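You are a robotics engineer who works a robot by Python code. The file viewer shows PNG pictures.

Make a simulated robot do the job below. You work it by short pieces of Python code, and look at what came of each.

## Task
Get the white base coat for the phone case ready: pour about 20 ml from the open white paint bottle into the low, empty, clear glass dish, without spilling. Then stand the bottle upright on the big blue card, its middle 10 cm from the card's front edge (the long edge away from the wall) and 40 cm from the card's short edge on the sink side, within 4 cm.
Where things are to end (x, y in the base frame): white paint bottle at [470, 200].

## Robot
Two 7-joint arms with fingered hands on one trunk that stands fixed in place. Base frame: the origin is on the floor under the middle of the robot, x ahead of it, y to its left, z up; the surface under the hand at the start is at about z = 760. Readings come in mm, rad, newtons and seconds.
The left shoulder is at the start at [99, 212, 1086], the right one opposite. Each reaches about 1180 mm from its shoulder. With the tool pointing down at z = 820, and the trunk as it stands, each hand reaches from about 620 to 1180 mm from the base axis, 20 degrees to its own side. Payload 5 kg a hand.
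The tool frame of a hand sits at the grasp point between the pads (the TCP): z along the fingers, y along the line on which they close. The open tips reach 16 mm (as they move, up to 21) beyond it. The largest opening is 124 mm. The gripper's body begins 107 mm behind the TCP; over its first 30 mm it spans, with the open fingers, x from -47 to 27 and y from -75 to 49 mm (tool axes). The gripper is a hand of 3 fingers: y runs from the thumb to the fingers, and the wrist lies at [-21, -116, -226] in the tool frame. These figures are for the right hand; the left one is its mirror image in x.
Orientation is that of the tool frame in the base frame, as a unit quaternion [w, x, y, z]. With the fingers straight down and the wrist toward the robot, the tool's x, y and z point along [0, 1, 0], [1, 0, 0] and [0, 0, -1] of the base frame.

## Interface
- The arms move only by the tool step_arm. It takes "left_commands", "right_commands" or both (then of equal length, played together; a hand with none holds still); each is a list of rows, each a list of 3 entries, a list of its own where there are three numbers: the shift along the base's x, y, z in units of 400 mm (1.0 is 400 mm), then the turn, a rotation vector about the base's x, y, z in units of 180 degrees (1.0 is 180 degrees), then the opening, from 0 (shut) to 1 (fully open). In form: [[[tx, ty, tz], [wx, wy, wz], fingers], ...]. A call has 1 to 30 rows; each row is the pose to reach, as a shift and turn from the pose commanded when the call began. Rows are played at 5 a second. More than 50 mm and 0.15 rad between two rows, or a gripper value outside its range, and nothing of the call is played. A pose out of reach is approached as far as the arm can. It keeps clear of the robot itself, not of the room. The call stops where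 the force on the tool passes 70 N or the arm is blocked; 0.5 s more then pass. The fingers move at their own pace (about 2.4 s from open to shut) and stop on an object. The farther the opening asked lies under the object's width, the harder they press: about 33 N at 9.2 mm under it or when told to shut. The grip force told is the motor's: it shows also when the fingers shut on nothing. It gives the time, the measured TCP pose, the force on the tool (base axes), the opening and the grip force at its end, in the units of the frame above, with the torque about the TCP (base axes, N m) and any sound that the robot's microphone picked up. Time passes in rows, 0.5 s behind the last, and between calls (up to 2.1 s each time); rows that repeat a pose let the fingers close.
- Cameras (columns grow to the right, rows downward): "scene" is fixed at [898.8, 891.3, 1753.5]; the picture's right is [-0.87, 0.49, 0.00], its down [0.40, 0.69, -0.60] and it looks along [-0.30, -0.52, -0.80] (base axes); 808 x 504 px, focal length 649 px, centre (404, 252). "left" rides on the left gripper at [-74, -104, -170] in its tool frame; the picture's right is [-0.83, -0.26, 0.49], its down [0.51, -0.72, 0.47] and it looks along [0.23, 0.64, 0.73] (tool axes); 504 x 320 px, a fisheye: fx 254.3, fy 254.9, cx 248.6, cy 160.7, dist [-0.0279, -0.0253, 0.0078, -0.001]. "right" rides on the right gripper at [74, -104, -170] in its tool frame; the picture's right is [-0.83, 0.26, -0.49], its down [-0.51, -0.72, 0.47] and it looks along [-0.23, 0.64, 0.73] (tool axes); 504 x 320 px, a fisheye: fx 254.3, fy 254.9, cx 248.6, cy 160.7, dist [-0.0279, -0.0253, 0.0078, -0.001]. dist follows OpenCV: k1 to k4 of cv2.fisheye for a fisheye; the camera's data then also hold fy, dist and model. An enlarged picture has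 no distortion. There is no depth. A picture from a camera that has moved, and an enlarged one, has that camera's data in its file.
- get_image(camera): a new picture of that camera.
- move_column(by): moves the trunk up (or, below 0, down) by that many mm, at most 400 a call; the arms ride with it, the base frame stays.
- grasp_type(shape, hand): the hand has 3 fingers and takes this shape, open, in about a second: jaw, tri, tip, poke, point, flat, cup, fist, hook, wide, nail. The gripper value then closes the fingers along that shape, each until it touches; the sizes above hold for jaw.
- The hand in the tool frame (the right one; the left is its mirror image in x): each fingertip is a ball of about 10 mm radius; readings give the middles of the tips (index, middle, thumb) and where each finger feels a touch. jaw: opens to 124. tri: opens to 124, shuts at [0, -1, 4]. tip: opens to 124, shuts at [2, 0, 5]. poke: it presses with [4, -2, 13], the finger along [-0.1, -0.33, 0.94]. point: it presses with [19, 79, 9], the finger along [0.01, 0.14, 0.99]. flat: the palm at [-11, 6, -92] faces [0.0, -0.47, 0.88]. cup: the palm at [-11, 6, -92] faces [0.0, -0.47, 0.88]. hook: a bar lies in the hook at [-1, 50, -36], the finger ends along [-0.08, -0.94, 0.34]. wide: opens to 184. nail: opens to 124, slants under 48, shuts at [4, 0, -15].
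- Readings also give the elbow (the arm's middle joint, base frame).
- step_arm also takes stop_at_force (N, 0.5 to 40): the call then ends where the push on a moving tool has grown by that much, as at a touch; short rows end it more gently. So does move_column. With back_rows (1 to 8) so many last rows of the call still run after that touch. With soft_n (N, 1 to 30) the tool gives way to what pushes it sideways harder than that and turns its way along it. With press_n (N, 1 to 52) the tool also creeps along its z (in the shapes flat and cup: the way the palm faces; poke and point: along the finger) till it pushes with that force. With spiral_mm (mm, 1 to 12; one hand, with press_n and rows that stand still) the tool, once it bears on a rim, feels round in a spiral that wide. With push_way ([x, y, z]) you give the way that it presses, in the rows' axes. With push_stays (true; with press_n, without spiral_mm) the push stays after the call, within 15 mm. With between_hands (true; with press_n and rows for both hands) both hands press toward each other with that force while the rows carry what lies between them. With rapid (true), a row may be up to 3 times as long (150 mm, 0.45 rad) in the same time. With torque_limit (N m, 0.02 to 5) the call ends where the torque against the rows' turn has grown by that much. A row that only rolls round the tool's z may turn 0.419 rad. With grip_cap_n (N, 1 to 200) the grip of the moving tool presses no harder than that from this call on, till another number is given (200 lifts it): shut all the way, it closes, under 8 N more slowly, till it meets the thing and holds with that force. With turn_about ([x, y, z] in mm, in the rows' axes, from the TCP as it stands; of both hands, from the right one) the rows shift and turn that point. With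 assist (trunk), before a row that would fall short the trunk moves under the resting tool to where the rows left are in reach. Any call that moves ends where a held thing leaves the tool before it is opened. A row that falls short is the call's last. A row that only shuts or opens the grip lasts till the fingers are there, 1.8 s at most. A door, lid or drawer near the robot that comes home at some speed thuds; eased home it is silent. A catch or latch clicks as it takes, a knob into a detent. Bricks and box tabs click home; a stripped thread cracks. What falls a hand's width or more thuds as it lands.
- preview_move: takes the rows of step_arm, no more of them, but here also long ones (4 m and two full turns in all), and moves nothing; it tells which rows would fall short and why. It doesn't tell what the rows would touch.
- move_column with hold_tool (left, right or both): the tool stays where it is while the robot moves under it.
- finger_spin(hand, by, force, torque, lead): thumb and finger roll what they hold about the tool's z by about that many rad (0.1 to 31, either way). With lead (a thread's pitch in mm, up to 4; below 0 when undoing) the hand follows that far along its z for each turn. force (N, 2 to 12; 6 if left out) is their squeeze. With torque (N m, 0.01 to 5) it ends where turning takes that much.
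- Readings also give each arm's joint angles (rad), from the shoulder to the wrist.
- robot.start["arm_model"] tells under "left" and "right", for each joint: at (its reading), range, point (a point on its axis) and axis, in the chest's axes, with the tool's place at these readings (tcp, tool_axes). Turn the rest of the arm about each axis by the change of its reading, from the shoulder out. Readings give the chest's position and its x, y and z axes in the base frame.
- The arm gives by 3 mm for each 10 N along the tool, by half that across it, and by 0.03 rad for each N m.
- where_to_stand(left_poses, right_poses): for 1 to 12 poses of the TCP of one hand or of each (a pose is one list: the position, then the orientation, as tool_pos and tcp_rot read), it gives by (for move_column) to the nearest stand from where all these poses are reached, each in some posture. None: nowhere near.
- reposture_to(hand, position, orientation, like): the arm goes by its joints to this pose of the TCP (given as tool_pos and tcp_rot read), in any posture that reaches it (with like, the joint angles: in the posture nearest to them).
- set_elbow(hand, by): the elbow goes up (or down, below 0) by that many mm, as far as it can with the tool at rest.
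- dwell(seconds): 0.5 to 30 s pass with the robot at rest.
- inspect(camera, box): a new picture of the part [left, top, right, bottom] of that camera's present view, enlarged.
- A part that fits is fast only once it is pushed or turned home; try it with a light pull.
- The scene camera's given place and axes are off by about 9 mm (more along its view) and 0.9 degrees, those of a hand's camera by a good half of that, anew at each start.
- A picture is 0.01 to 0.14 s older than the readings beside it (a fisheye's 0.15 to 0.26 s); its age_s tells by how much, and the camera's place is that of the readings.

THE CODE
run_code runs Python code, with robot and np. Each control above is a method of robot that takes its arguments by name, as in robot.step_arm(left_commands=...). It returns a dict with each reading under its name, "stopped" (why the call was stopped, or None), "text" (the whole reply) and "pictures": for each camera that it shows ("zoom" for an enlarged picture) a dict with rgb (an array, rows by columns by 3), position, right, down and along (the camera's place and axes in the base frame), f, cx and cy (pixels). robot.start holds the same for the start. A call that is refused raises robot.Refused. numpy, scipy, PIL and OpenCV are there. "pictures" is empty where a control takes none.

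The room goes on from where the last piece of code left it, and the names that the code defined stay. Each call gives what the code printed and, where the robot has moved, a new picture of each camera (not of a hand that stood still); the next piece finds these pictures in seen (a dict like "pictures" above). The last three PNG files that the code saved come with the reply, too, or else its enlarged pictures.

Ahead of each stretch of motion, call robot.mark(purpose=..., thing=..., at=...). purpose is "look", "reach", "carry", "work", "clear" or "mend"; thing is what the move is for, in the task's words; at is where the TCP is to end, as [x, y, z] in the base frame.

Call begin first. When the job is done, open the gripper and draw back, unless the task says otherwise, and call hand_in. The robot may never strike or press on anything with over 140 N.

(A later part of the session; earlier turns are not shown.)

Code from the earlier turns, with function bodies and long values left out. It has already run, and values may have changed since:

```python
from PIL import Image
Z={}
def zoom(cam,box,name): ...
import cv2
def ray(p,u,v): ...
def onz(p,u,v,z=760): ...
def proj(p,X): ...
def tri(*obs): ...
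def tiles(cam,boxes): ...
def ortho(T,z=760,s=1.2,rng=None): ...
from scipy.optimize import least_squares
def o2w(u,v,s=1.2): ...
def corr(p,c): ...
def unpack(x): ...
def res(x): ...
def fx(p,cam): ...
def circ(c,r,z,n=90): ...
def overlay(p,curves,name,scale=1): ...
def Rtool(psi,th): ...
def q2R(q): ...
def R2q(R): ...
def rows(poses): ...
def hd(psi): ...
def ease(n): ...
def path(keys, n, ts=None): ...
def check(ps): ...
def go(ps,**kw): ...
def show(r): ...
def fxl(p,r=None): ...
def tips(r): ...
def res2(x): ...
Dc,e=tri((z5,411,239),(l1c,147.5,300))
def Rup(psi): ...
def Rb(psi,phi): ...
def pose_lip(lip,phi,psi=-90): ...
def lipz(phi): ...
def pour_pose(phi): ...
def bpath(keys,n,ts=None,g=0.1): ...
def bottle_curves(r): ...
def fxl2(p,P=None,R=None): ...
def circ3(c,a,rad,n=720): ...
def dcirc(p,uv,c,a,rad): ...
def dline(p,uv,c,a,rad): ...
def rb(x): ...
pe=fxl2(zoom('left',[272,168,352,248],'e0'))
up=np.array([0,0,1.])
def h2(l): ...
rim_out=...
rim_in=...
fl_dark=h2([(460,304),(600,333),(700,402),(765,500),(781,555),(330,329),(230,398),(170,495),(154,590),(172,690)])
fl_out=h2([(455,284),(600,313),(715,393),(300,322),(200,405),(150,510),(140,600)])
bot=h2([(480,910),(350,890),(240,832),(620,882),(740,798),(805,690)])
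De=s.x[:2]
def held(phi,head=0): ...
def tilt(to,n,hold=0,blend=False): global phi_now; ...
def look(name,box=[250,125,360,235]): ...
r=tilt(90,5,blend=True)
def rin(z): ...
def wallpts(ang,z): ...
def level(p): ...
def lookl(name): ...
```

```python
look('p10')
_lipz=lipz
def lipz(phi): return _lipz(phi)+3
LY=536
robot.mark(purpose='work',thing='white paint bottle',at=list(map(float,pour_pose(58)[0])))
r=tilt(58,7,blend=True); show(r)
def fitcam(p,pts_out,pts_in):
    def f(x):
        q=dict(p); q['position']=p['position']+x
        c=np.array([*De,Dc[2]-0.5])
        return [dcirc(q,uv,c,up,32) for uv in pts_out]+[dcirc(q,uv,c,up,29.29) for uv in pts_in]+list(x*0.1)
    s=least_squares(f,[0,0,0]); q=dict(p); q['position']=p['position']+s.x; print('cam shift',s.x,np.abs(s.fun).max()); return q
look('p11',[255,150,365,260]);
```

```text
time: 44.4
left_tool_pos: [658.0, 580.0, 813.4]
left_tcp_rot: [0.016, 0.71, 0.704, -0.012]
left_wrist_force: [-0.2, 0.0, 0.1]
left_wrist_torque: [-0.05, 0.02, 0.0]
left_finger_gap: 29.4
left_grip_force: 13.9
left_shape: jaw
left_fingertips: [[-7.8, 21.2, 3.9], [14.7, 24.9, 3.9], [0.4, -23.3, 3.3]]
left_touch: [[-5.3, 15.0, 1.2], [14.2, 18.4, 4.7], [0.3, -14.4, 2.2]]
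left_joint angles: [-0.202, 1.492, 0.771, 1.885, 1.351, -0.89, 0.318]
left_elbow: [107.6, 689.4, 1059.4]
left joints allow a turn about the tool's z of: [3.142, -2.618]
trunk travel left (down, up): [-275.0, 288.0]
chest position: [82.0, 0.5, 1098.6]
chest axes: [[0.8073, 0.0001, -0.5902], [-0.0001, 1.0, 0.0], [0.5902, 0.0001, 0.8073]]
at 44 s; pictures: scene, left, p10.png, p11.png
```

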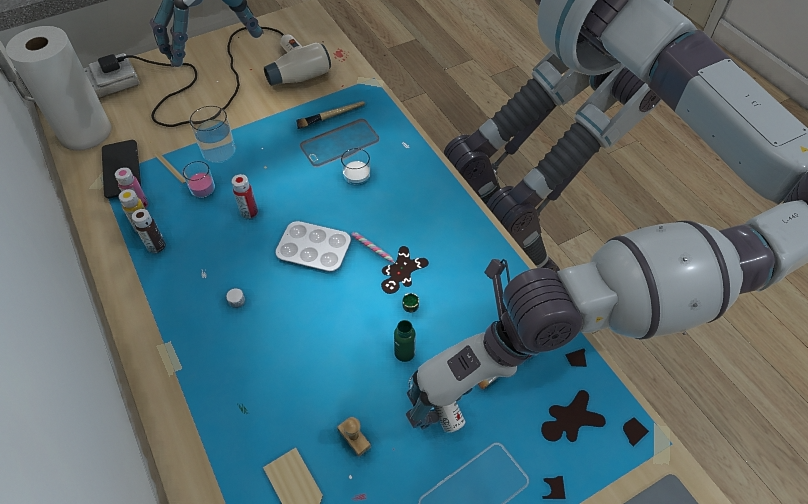

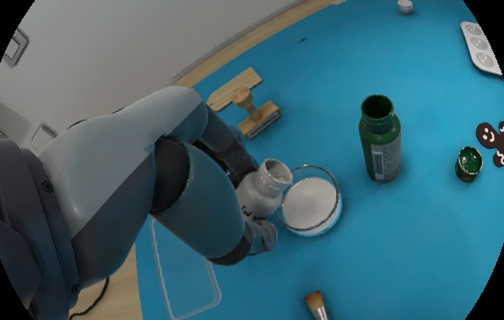

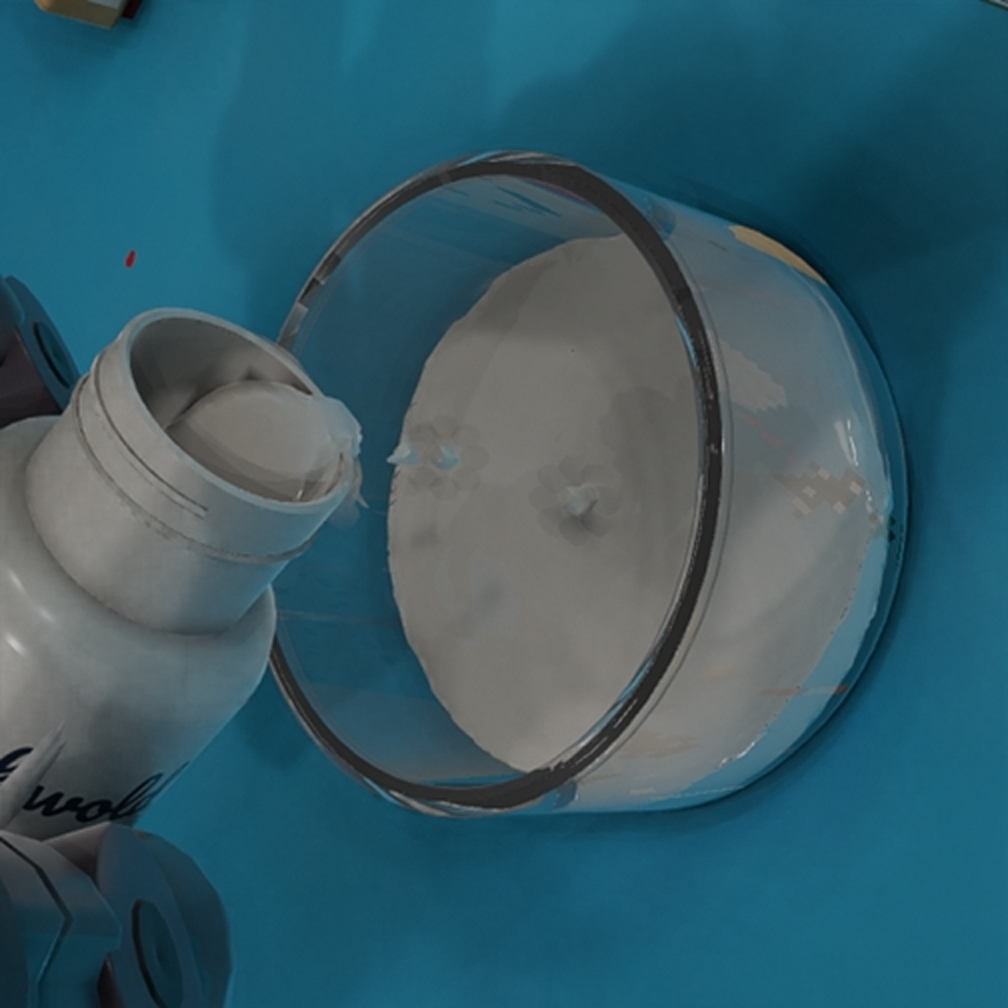

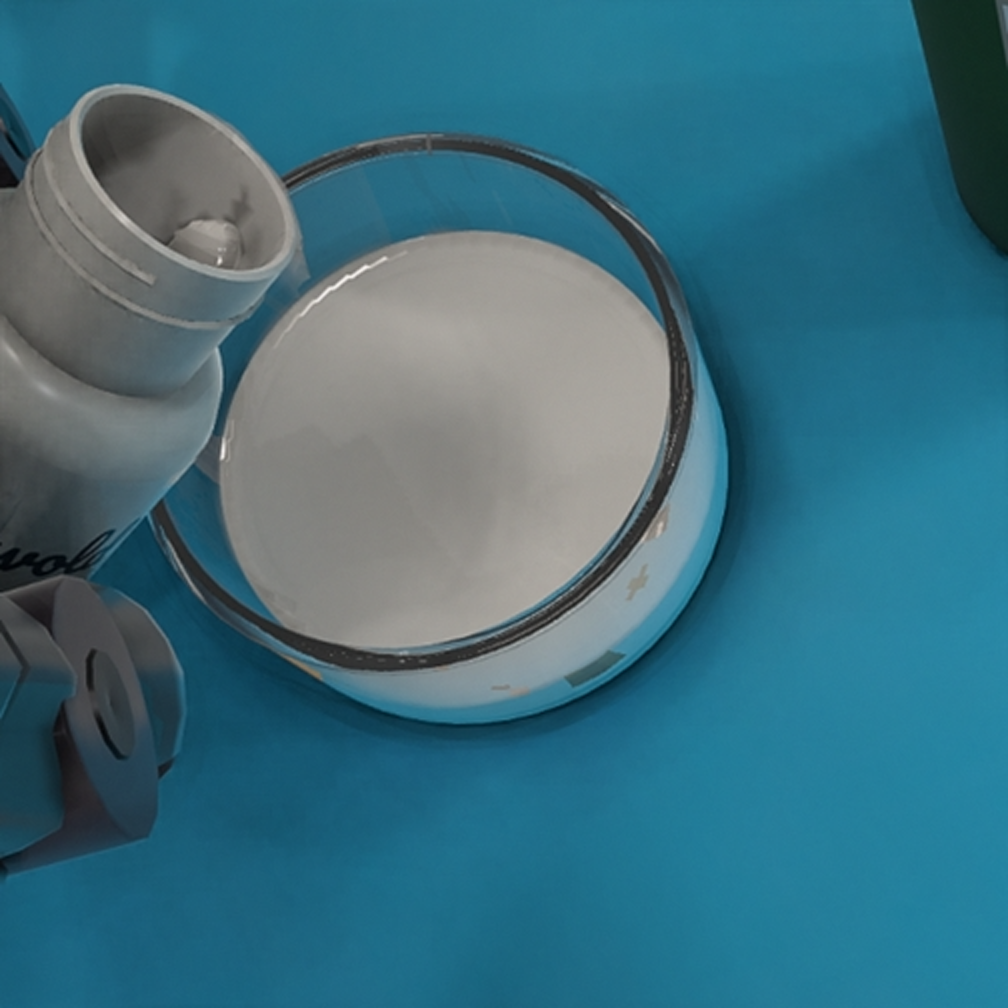

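```python
p=Z['p11']
ro=h2([(430,133),(540,150),(620,200),(675,280),(698,380),(675,500),(610,582),(520,645),(400,671),(290,657),(200,600),(150,520),(330,152)])
ri=h2([(430,153),(520,167),(600,215),(650,285),(670,380),(650,485),(590,565),(510,622),(400,647),(300,630),(220,585),(170,510),(330,175)])
q=fitcam(p,ro,ri)
edge=h2([(470,231),(550,243),(620,283),(660,325),(400,241),(330,273),(270,330),(232,400),(219,480),(235,555),(275,615)])
s=least_squares(lambda x:[dcirc(q,uv,np.array([*De,x[0]]),up,x[1]) for uv in edge],[770,28]); print(s.x,np.round(s.fun,2))
s1=least_squares(lambda x:[dcirc(q,uv,np.array([*De,x[0]]),up,rin(x[0])) for uv in edge],[770]); print(s1.x,np.round(s1.fun,2))
p12=look('p12',[275,165,350,240])
```

```text
cam shift [ 1.366 -1.562 -2.112] 0.43133951392088987
[769.787  28.223] [-0.06  0.03 -0.05  0.11  0.02  0.1  -0.05 -0.07  0.02  0.04 -0.1 ]
[769.358] [-0.04 -0.01 -0.16 -0.06  0.07  0.17  0.01 -0.04 -0.01 -0.06 -0.27]
at 46 s; pictures: p12.png
```

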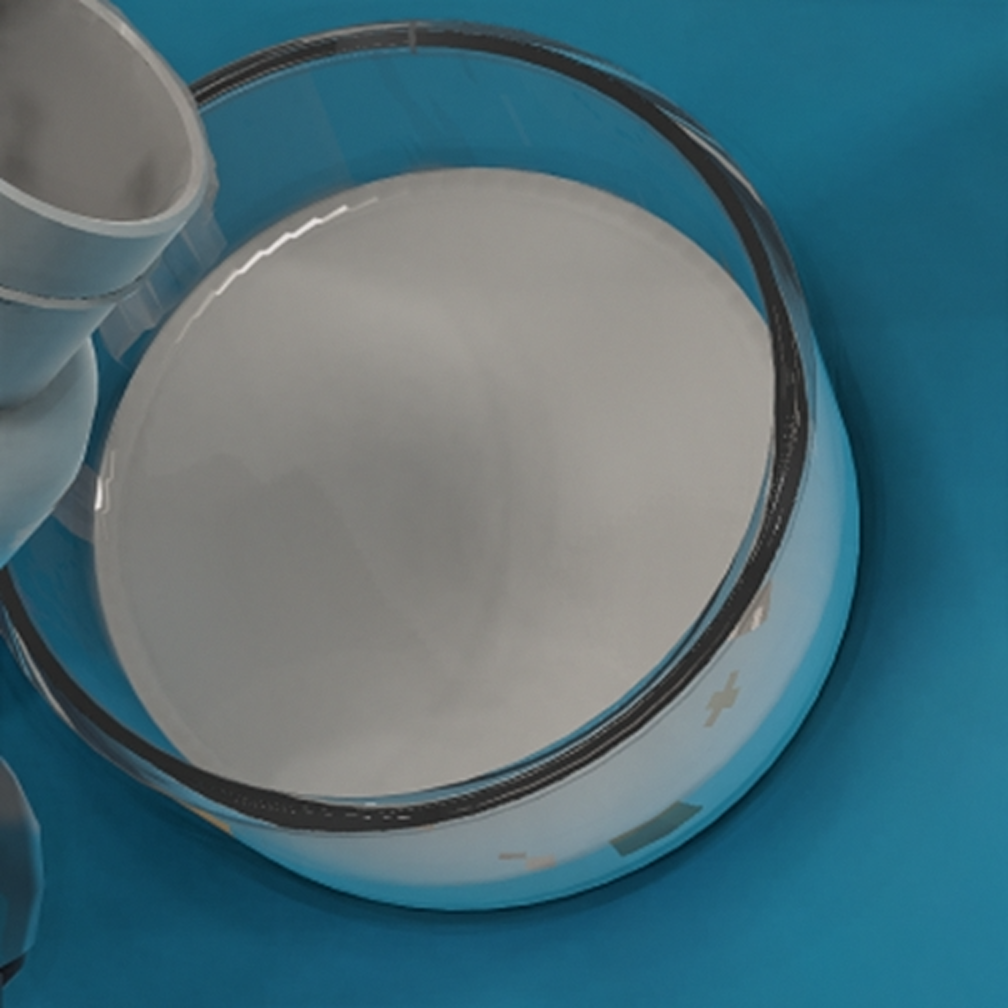

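```python
p=Z['p12']
ro=h2([(410,20),(540,35),(660,90),(750,180),(805,300),(818,420),(785,570),(700,690),(580,780),(400,832),(250,820),(120,765),(30,670),(280,48)])
ri=h2([(410,48),(530,62),(630,110),(715,195),(762,300),(774,420),(745,550),(670,660),(560,745),(390,797),(260,788),(140,735),(50,640),(280,80)])
def snap(p,pts,ch,rng=4):
    return pts
q=fitcam(p,ro,ri)
# overlay candidate circles
cur=[circ(De,32,788,90),circ(De,29.3,788,90),circ(De,28.2,769.8,90),circ(De,28.0,762.8,90)]
overlay(q,cur,'o12',2)
im=q['rgb'].astype(float); ratio=(im[...,0]/(im[...,2]+1)).astype(np.float32)
Image.fromarray(cv2.resize(np.clip(ratio*230,0,255).astype(np.uint8),None,fx=2,fy=2,interpolation=cv2.INTER_CUBIC)).save('ratio.png')
edge=h2([(480,167),(600,187),(700,247),(765,320),(380,177),(270,225),(180,305),(115,410),(94,520),(115,650),(175,748)])
s=least_squares(lambda x:[dcirc(q,uv,np.array([*De,x[0]]),up,x[1]) for uv in edge],[770,28]); print('top',s.x,np.round(s.fun,2))
low=h2([(340,862),(470,885),(600,866),(700,812),(780,725),(825,630),(843,520)])
s=least_squares(lambda x:[dcirc(q,uv,np.array([*De,x[0]]),up,x[1]) for uv in low],[763,28]); print('low',s.x,np.round(s.fun,2))
```

```text
cam shift [ 1.959 -1.71  -1.943] 0.33536839225632653
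top [770.173  28.301] [-0.2  -0.1  -0.26 -0.16  0.03  0.02 -0.06  0.19  0.09  0.19  0.27]
low [760.642  28.273] [-0.14 -0.27  0.03  0.1  -0.   -0.02  0.29]
at 46 s; pictures: o12.png, ratio.png
```

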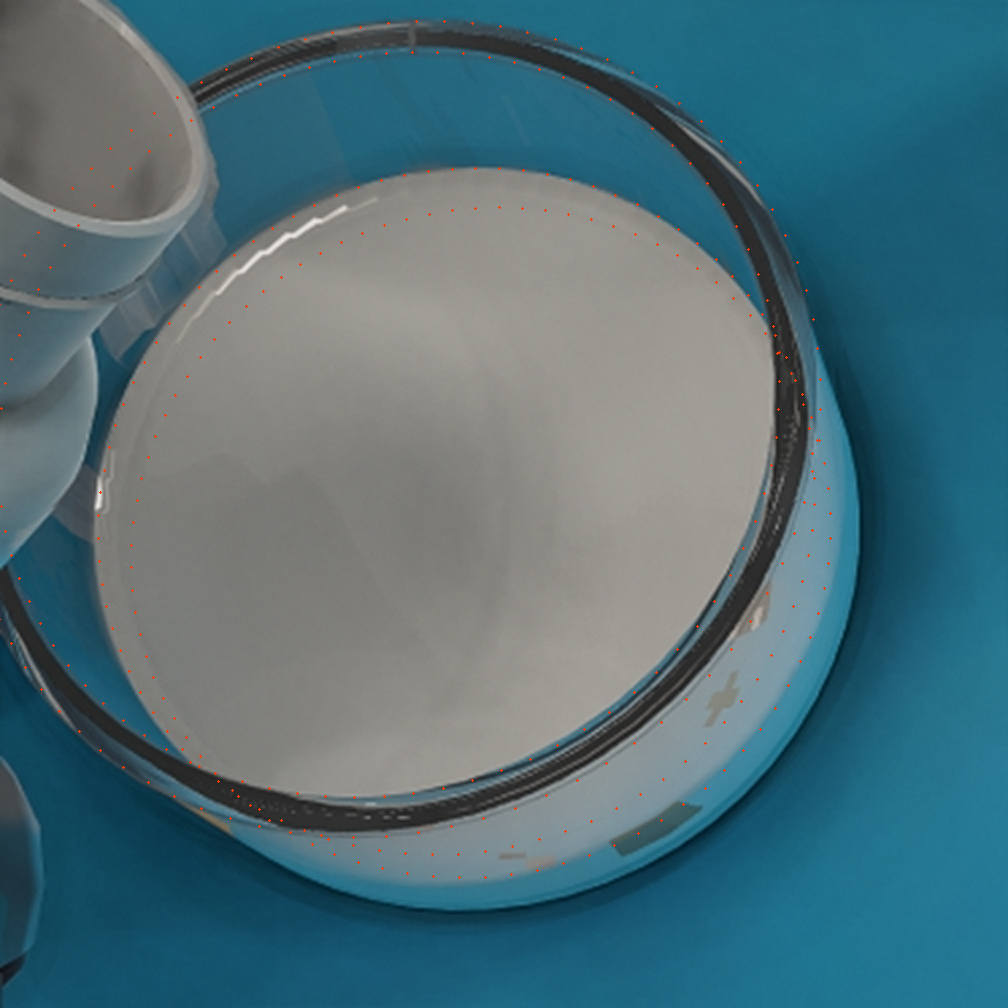

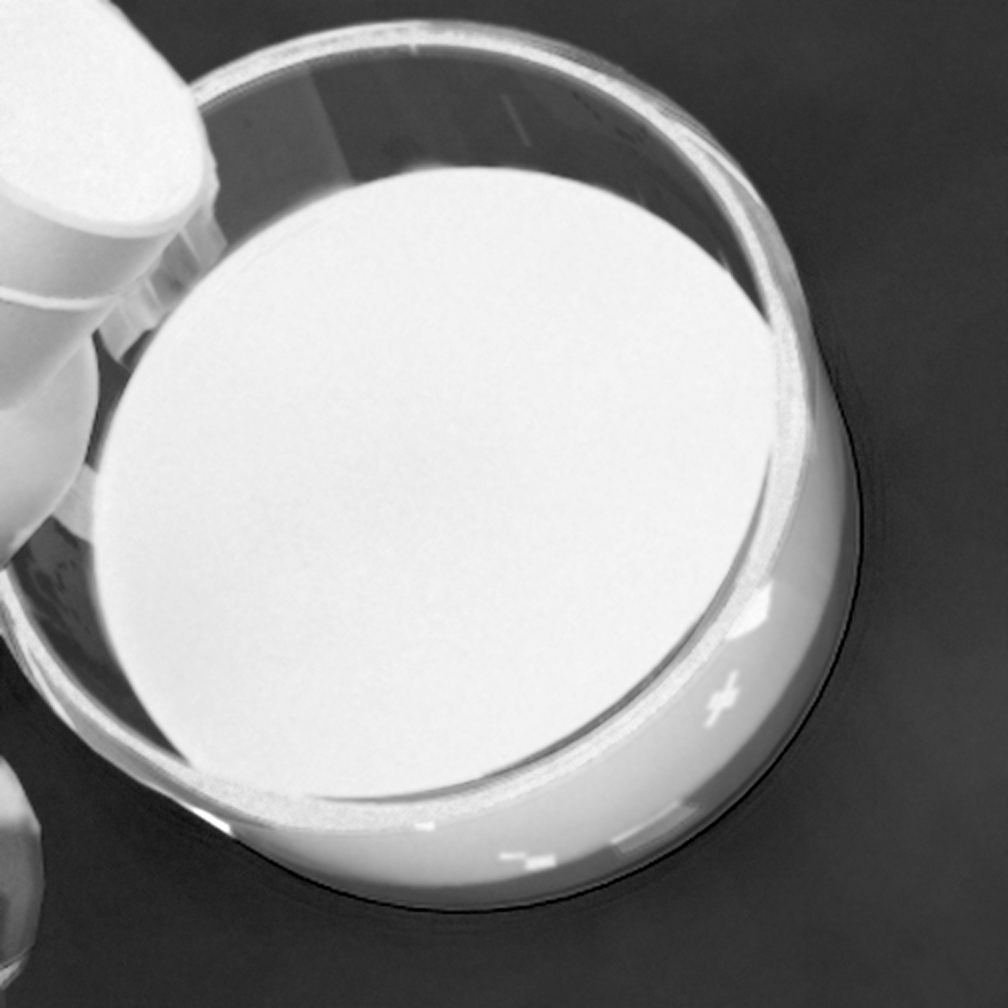

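```python
V={
'e0':(pe,dict(ro=rim_out,ri=rim_in,dark=fl_dark,light=fl_out,bot=bot)),
'p4':(Z['p4'],dict(ro=h2([(560,110),(660,135),(735,205),(780,320),(788,420),(768,550),(715,660),(630,735),(490,776),(400,755),(320,690),(275,600),(300,295),(360,205),(440,145)]),
   dark=h2([(690,221),(540,295),(480,390),(460,490),(470,590),(510,680),(555,735)]),light=h2([(690,212),(600,235),(520,295),(462,390),(442,490),(450,580),(490,675)]),
   bot=h2([(880,278),(925,360),(941,470),(925,580),(870,680),(790,748),(700,780)]))),
'p1':(Z['p1'],dict(ro=h2([(520,72),(640,85),(735,140),(795,220),(815,320),(795,440),(735,540),(640,610),(490,647),(380,630),(290,575),(247,505),(330,165),(420,100)]),
   dark=h2([(610,216),(700,229),(770,272),(510,238),(430,295),(380,375),(366,450),(380,540),(425,612)]),light=h2([(605,201),(500,226),(410,292),(362,375),(347,450),(365,545)]),
   bot=h2([(590,698),(700,675),(790,608),(845,515),(863,420),(850,335)]))),
'p12':(Z['p12'],dict(ro=ro,ri=ri,top=edge,low=low,bot=h2([(300,880),(460,910),(600,890),(720,825),(810,715),(850,610),(860,520)]))),
'p10':(Z['p10'],dict(ro=h2([(510,151),(600,172),(670,245),(712,350),(725,450),(708,590),(655,700),(580,772),(480,809),(390,790),(315,730),(270,650),(300,295),(370,205),(440,165)]),
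   low=h2([(830,290),(872,370),(890,480),(882,580),(850,670),(790,745),(720,790)]),bot=h2([(830,282),(885,370),(908,480),(895,590),(855,680),(790,755),(700,805)]))),
}
names=['dark','light','bot','top','low']
def fj(x):
    r=[]; cir={'ro':(788,32),'ri':(788,x[0])}
    for i,n in enumerate(names): cir[n]=(x[1+2*i],x[2+2*i])
    for k,(vn,(p,d)) in enumerate(V.items()):
        c=x[11+6*k:17+6*k]; q=corr(p,c)
        for n,pts in d.items():
            r+=[dcirc(q,uv,np.array([*De,cir[n][0]]),up,cir[n][1])/0.25 for uv in pts]
        r+=list(c[:3]/2)+list(c[3:]/0.008)
    return np.array(r)
s=least_squares(fj,np.r_[29.3,760.5,27.2,762.6,28.1,761,30,770,28.3,761,28,np.zeros(30)],loss='soft_l1')
cov=np.linalg.inv(s.jac.T@s.jac); sd=np.sqrt(np.diag(cov))
print('ri',s.x[0])
for i,n in enumerate(names): print(n,s.x[1+2*i:3+2*i],sd[1+2*i:3+2*i])
print(s.x[11:].reshape(-1,6),np.sqrt(np.mean(s.fun**2)))
ims=[]
for k,(vn,(p,d)) in enumerate(V.items()):
    if vn in('p4','p10'):
        overlay(corr(p,s.x[11+6*k:17+6*k]),[circ(De,32,788,70)]+[circ(De,s.x[2+2*i],s.x[1+2*i],70) for i,n in enumerate(names) if n in d],'j'+vn,2.5)
```

```text
ri 29.394990244998333
dark [760.857  27.276] [0.385 0.136]
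light [763.09   28.068] [0.478 0.221]
bot [761.68   30.293] [0.454 0.166]
top [769.627  28.443] [0.584 0.192]
low [761.316  28.822] [0.778 0.333]
[[-0.498  1.642  0.378 -0.008 -0.001  0.002]
 [ 1.868 -0.191  0.556 -0.001  0.01  -0.002]
 [ 1.148  1.005 -0.684 -0.008  0.003  0.001]
 [ 2.755 -0.569 -0.791 -0.005  0.005 -0.001]
 [-0.547 -1.656 -1.729  0.002 -0.001 -0.001]] 0.9396483655583014
at 46 s; pictures: jp4.png, jp10.png
```

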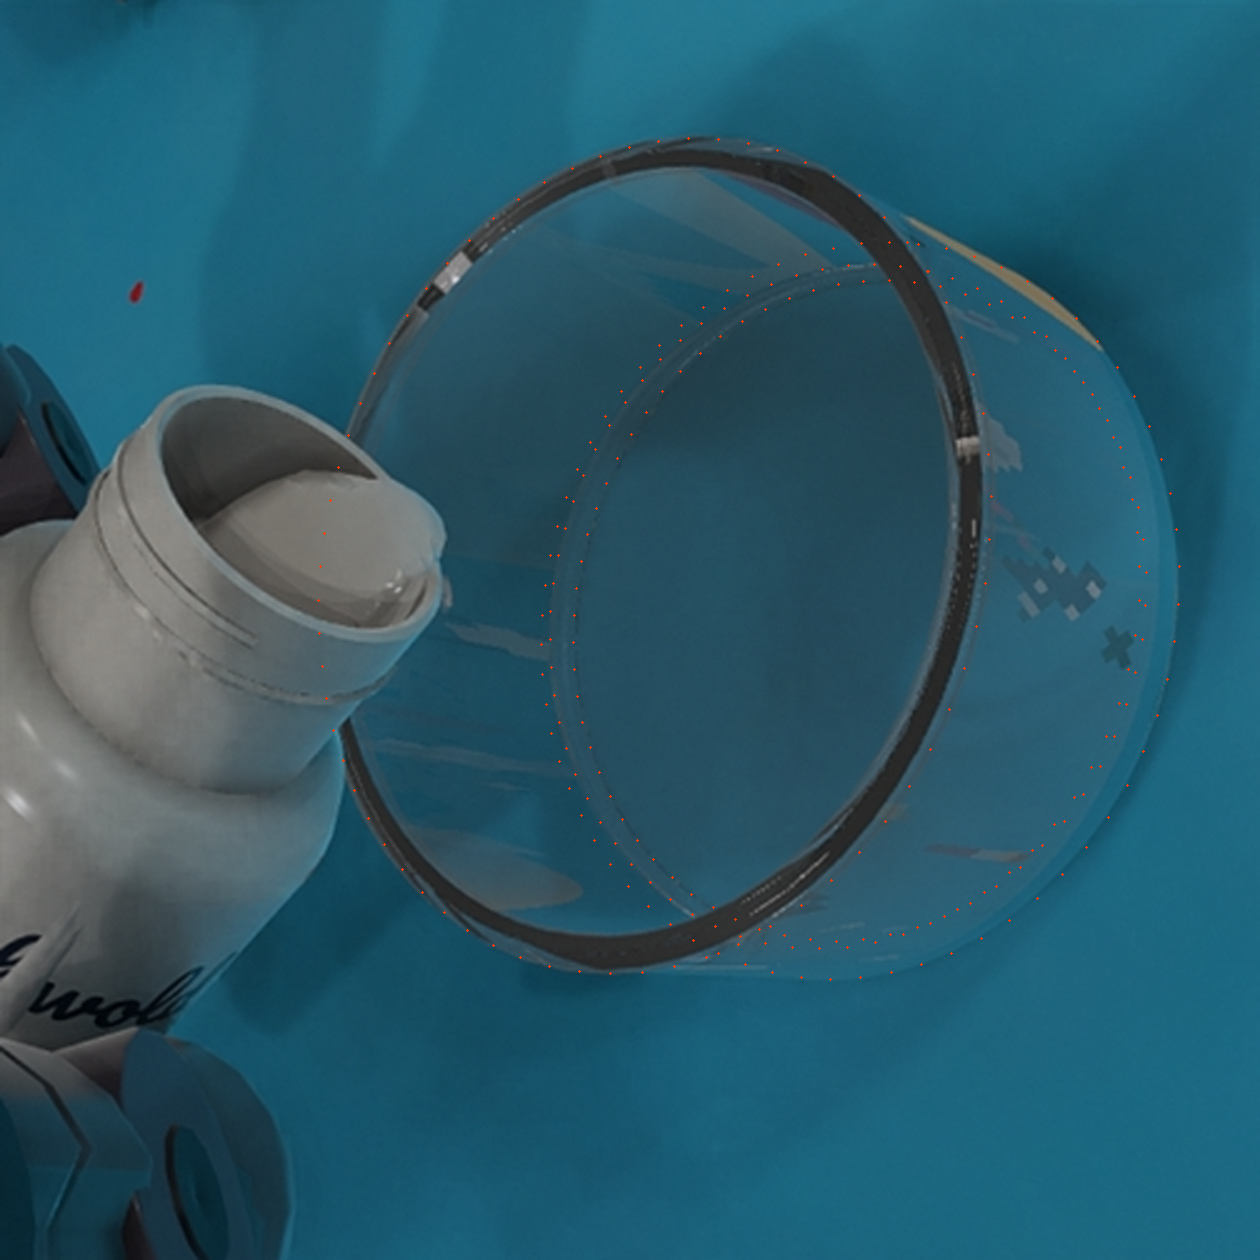

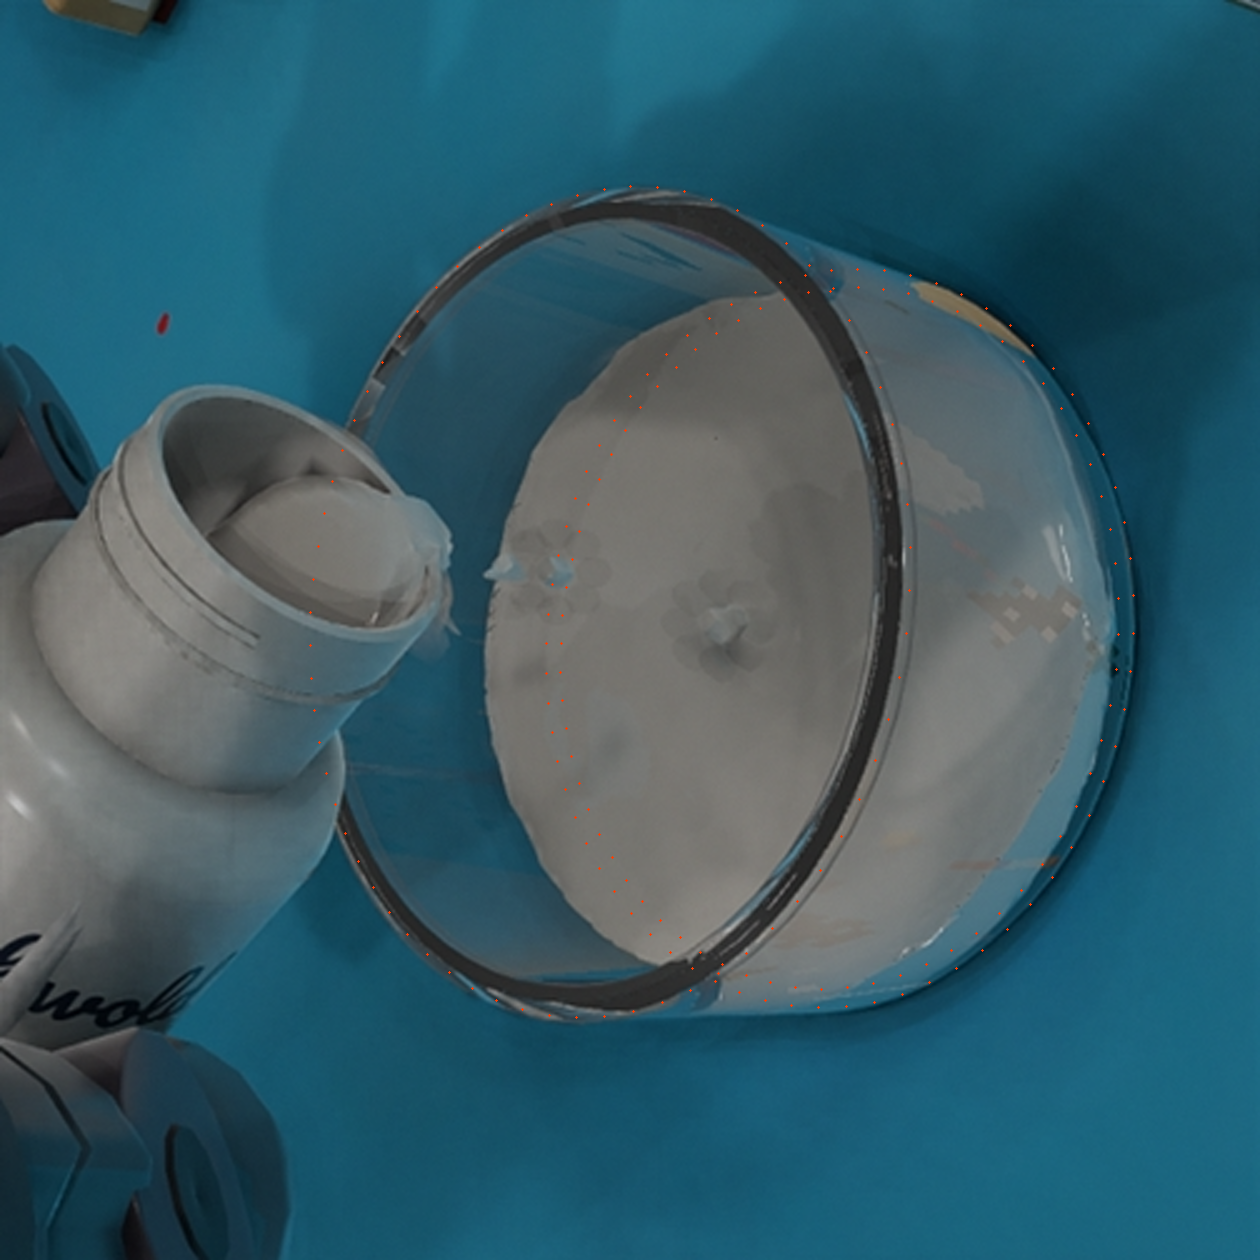

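```python
print('p10',level(Z['p10']))
lipz=_lipz; LY=534.5
robot.mark(purpose='work',thing='white paint bottle',at=list(map(float,pour_pose(90)[0])))
r=tilt(90,8,blend=True); print(r['time'])
print(level(look('q1')))
r=robot.dwell(seconds=1.2); print(r['time'],level(look('q2')))
r=robot.dwell(seconds=1.2); print(r['time'],level(look('q3')))
```

```text
p10 {-30: 765.7, -10: 769.9, 10: 771.7, 30: 772.5, 50: 773.1, 70: 773.6, 90: 773.5, 110: 774.9, 130: 777.1}
47.8
{-30: 764.8, -10: 767.5, 10: 769.4, 30: 770.8, 50: 771.2, 70: 772.1, 90: 773.4, 110: 774.4, 130: 777.4}
49.7 {-30: 769.5, -10: 770.0, 10: 771.0, 30: 771.6, 50: 771.7, 70: 772.0, 90: 772.6, 110: 773.2, 130: 775.2}
50.9 {-30: 769.6, -10: 770.0, 10: 771.0, 30: 771.6, 50: 771.7, 70: 772.0, 90: 772.6, 110: 773.2, 130: 775.3}
at 51 s; pictures: scene, left, q1.png, q2.png, q3.png
```

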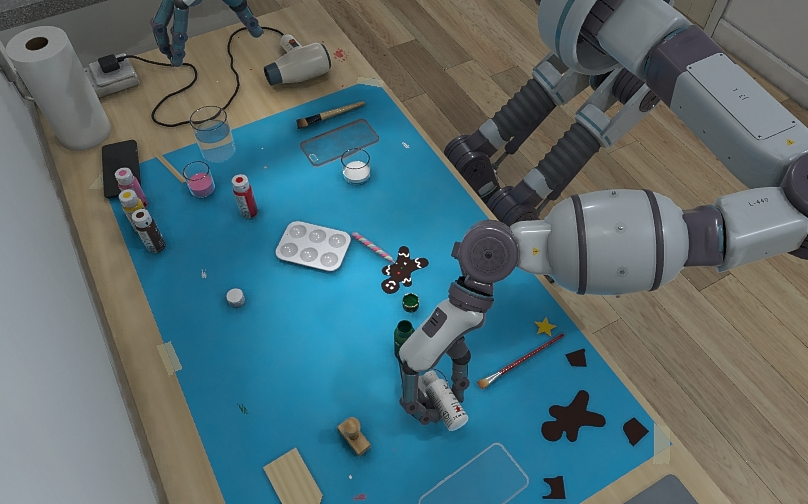

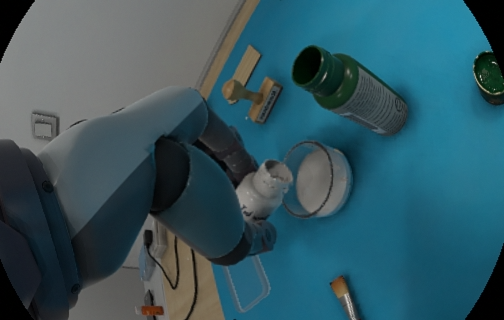

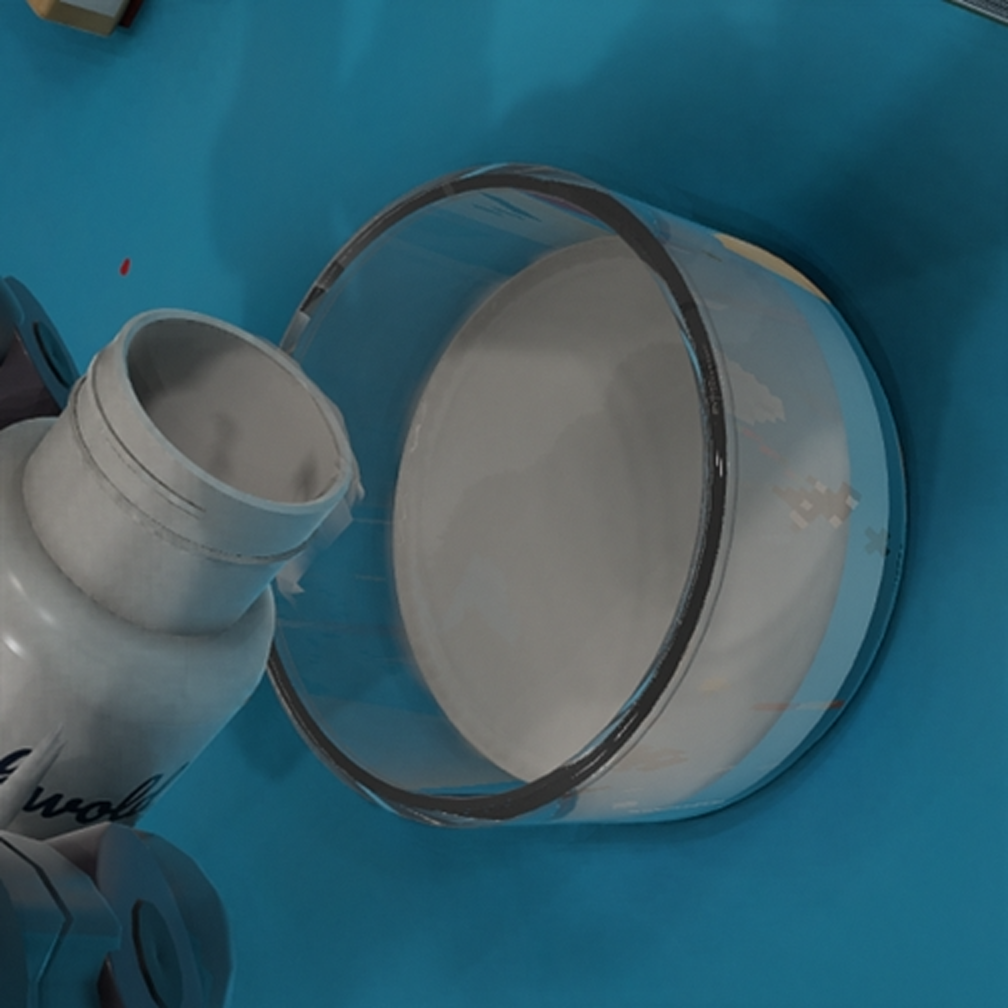

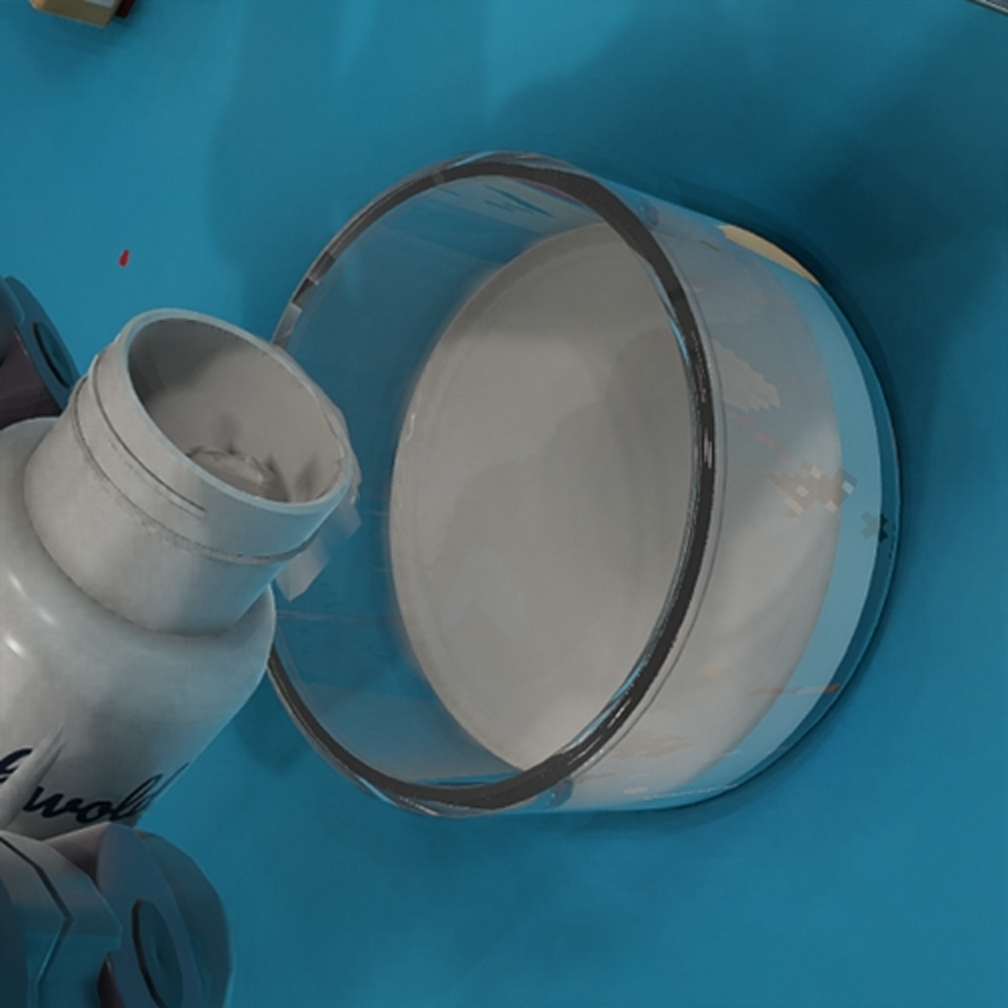

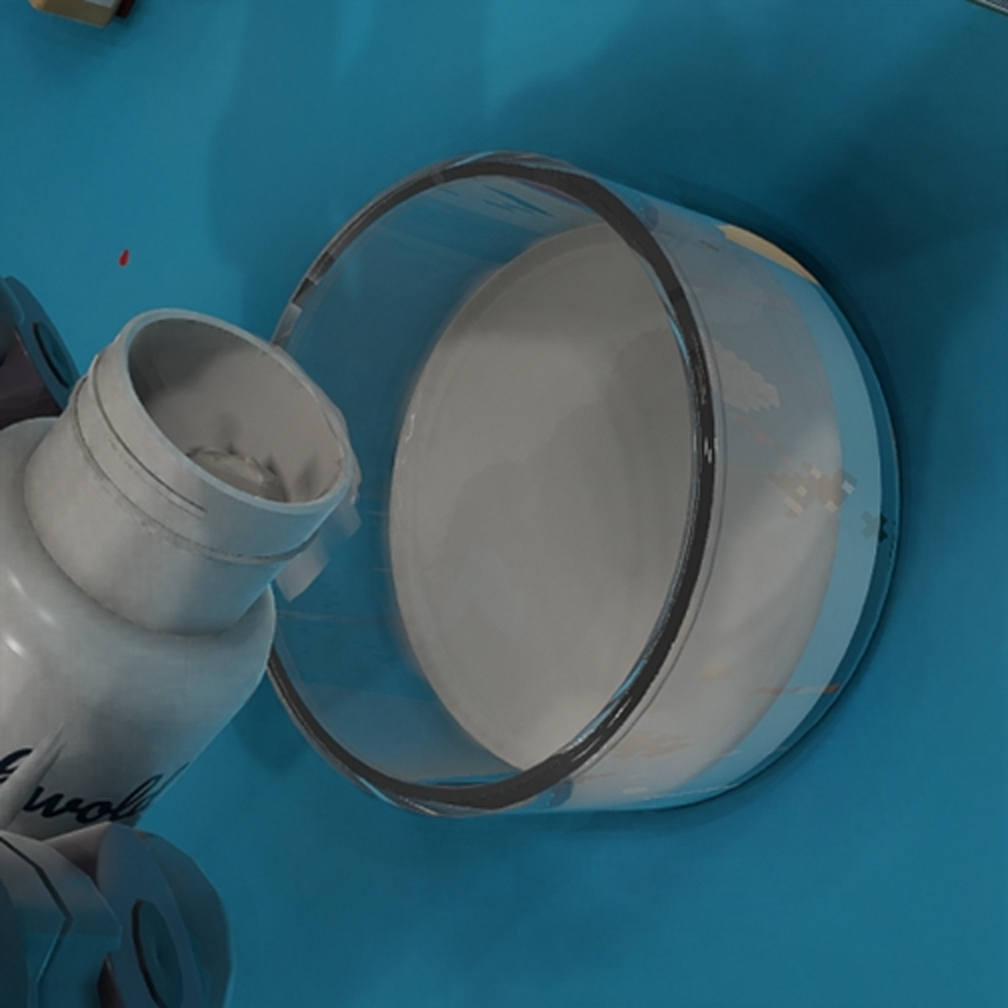

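```python
p=Z['q3']
ro3=h2([(500,152),(590,172),(660,245),(703,350),(717,450),(700,590),(648,700),(572,772),(475,810),(385,790),(310,730),(292,295),(362,205),(432,166)])
q=fitcam(p,ro3,[])
def zfit(q,pts,R): 
    s=least_squares(lambda x:[dcirc(q,uv,np.array([*De,x[0]]),up,R) for uv in pts],[770]); return s.x[0],np.round(s.fun,2)
print('far top',zfit(q,h2([(600,224),(500,268),(430,355),(393,470),(395,570),(430,675),(500,760)]),28.4))
print('near top',zfit(q,h2([(822,350),(839,440),(838,530),(820,610),(780,695)]),28.4))
print('near bottom',zfit(q,h2([(862,360),(880,450),(877,550),(855,630),(810,710)]),28.1))
r=tilt(93.5,4); print(r['time'],level(look('q4')))
r=robot.dwell(seconds=1.0); print(r['time'],level(look('q5')))
```

```text
cam shift [-0.936 -1.939 -0.366] 0.4259915947052044
far top (np.float64(769.2618956619947), array([-0.21, -0.07, -0.01,  0.06, -0.14, -0.12,  0.69]))
near top (np.float64(766.2502383105619), array([ 0.46, -0.25, -0.33, -0.16,  0.39]))
near bottom (np.float64(759.9013920886536), array([ 0.49, -0.22, -0.32, -0.15,  0.33]))
51.9 {-30: 768.5, -10: 769.2, 10: 769.6, 30: 769.9, 50: 769.9, 70: 770.1, 90: 770.5, 110: 770.9, 130: 772.2}
53.5 {-30: 768.2, -10: 768.4, 10: 768.5, 30: 768.7, 50: 768.7, 70: 768.8, 90: 769.2, 110: 769.6, 130: 771.0}
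at 53 s; pictures: scene, left, q4.png, q5.png
```

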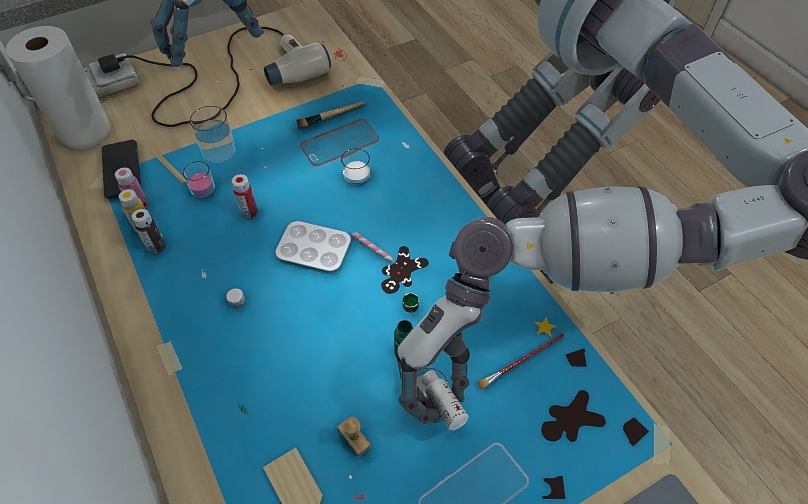

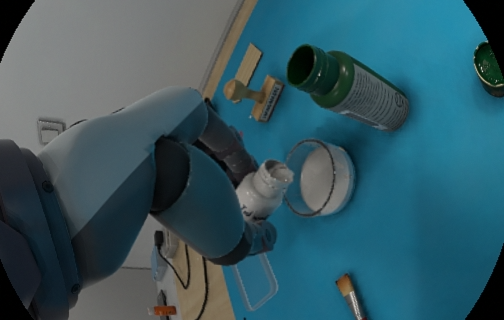

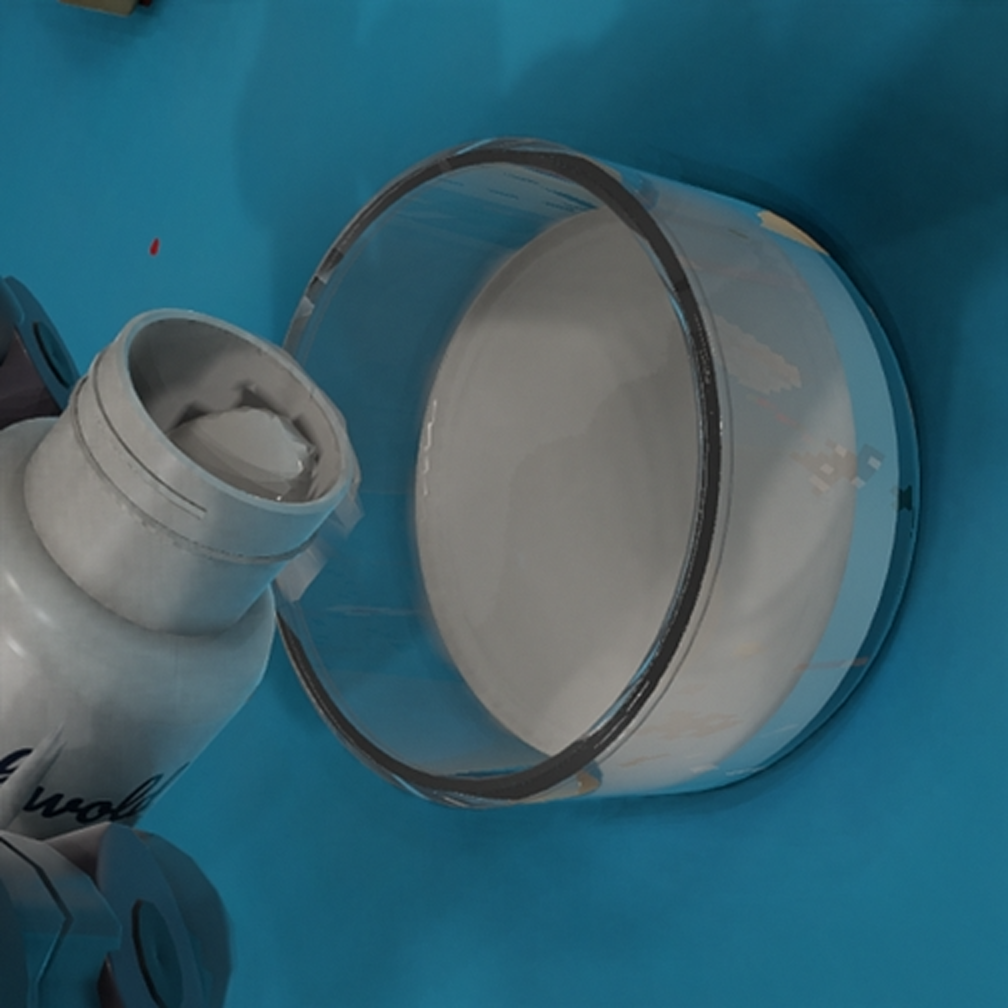

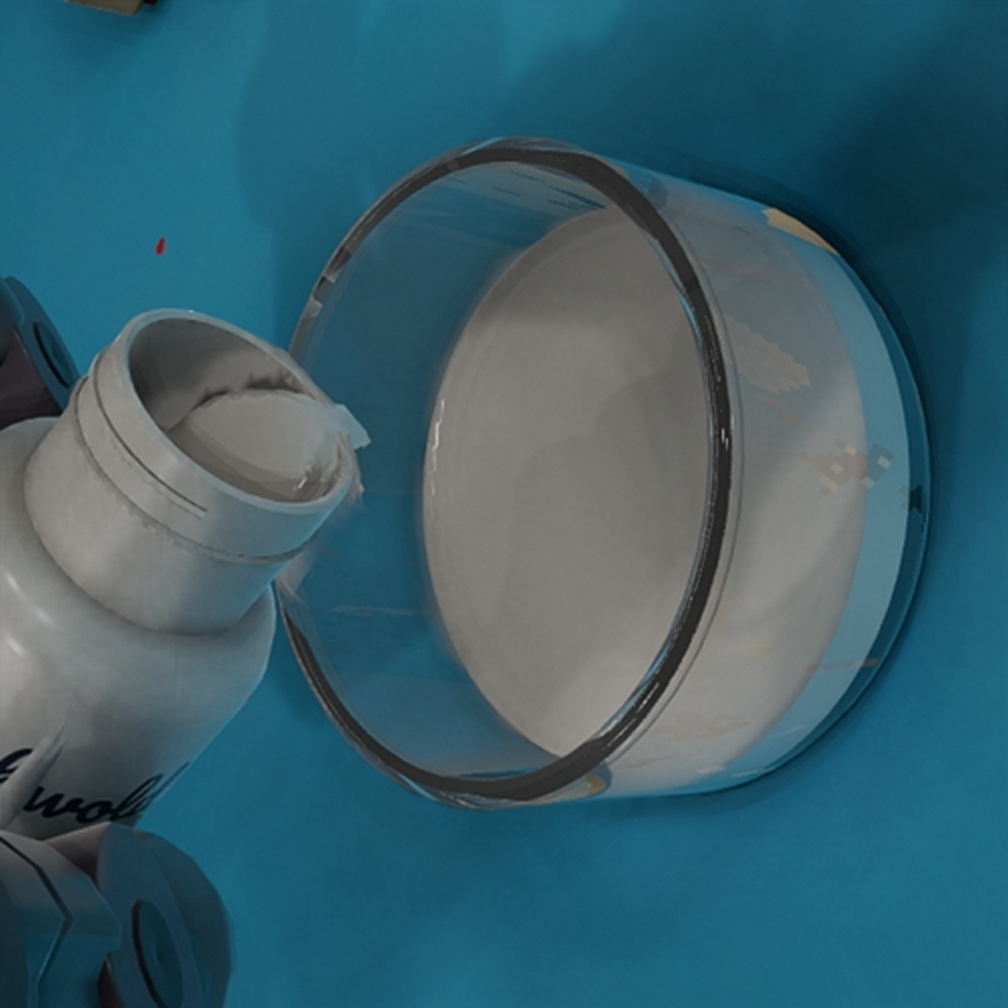

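```python
print(level(look('q6')))
r=robot.dwell(seconds=1.0); print(r['time'],level(look('q7')))
```

```text
{-30: 768.2, -10: 768.4, 10: 768.5, 30: 768.7, 50: 768.7, 70: 768.8, 90: 769.2, 110: 769.7, 130: 771.0}
54.5 {-30: 768.2, -10: 768.4, 10: 768.5, 30: 768.7, 50: 768.7, 70: 768.8, 90: 769.2, 110: 769.6, 130: 771.0}
at 54 s; pictures: scene, q6.png, q7.png
```

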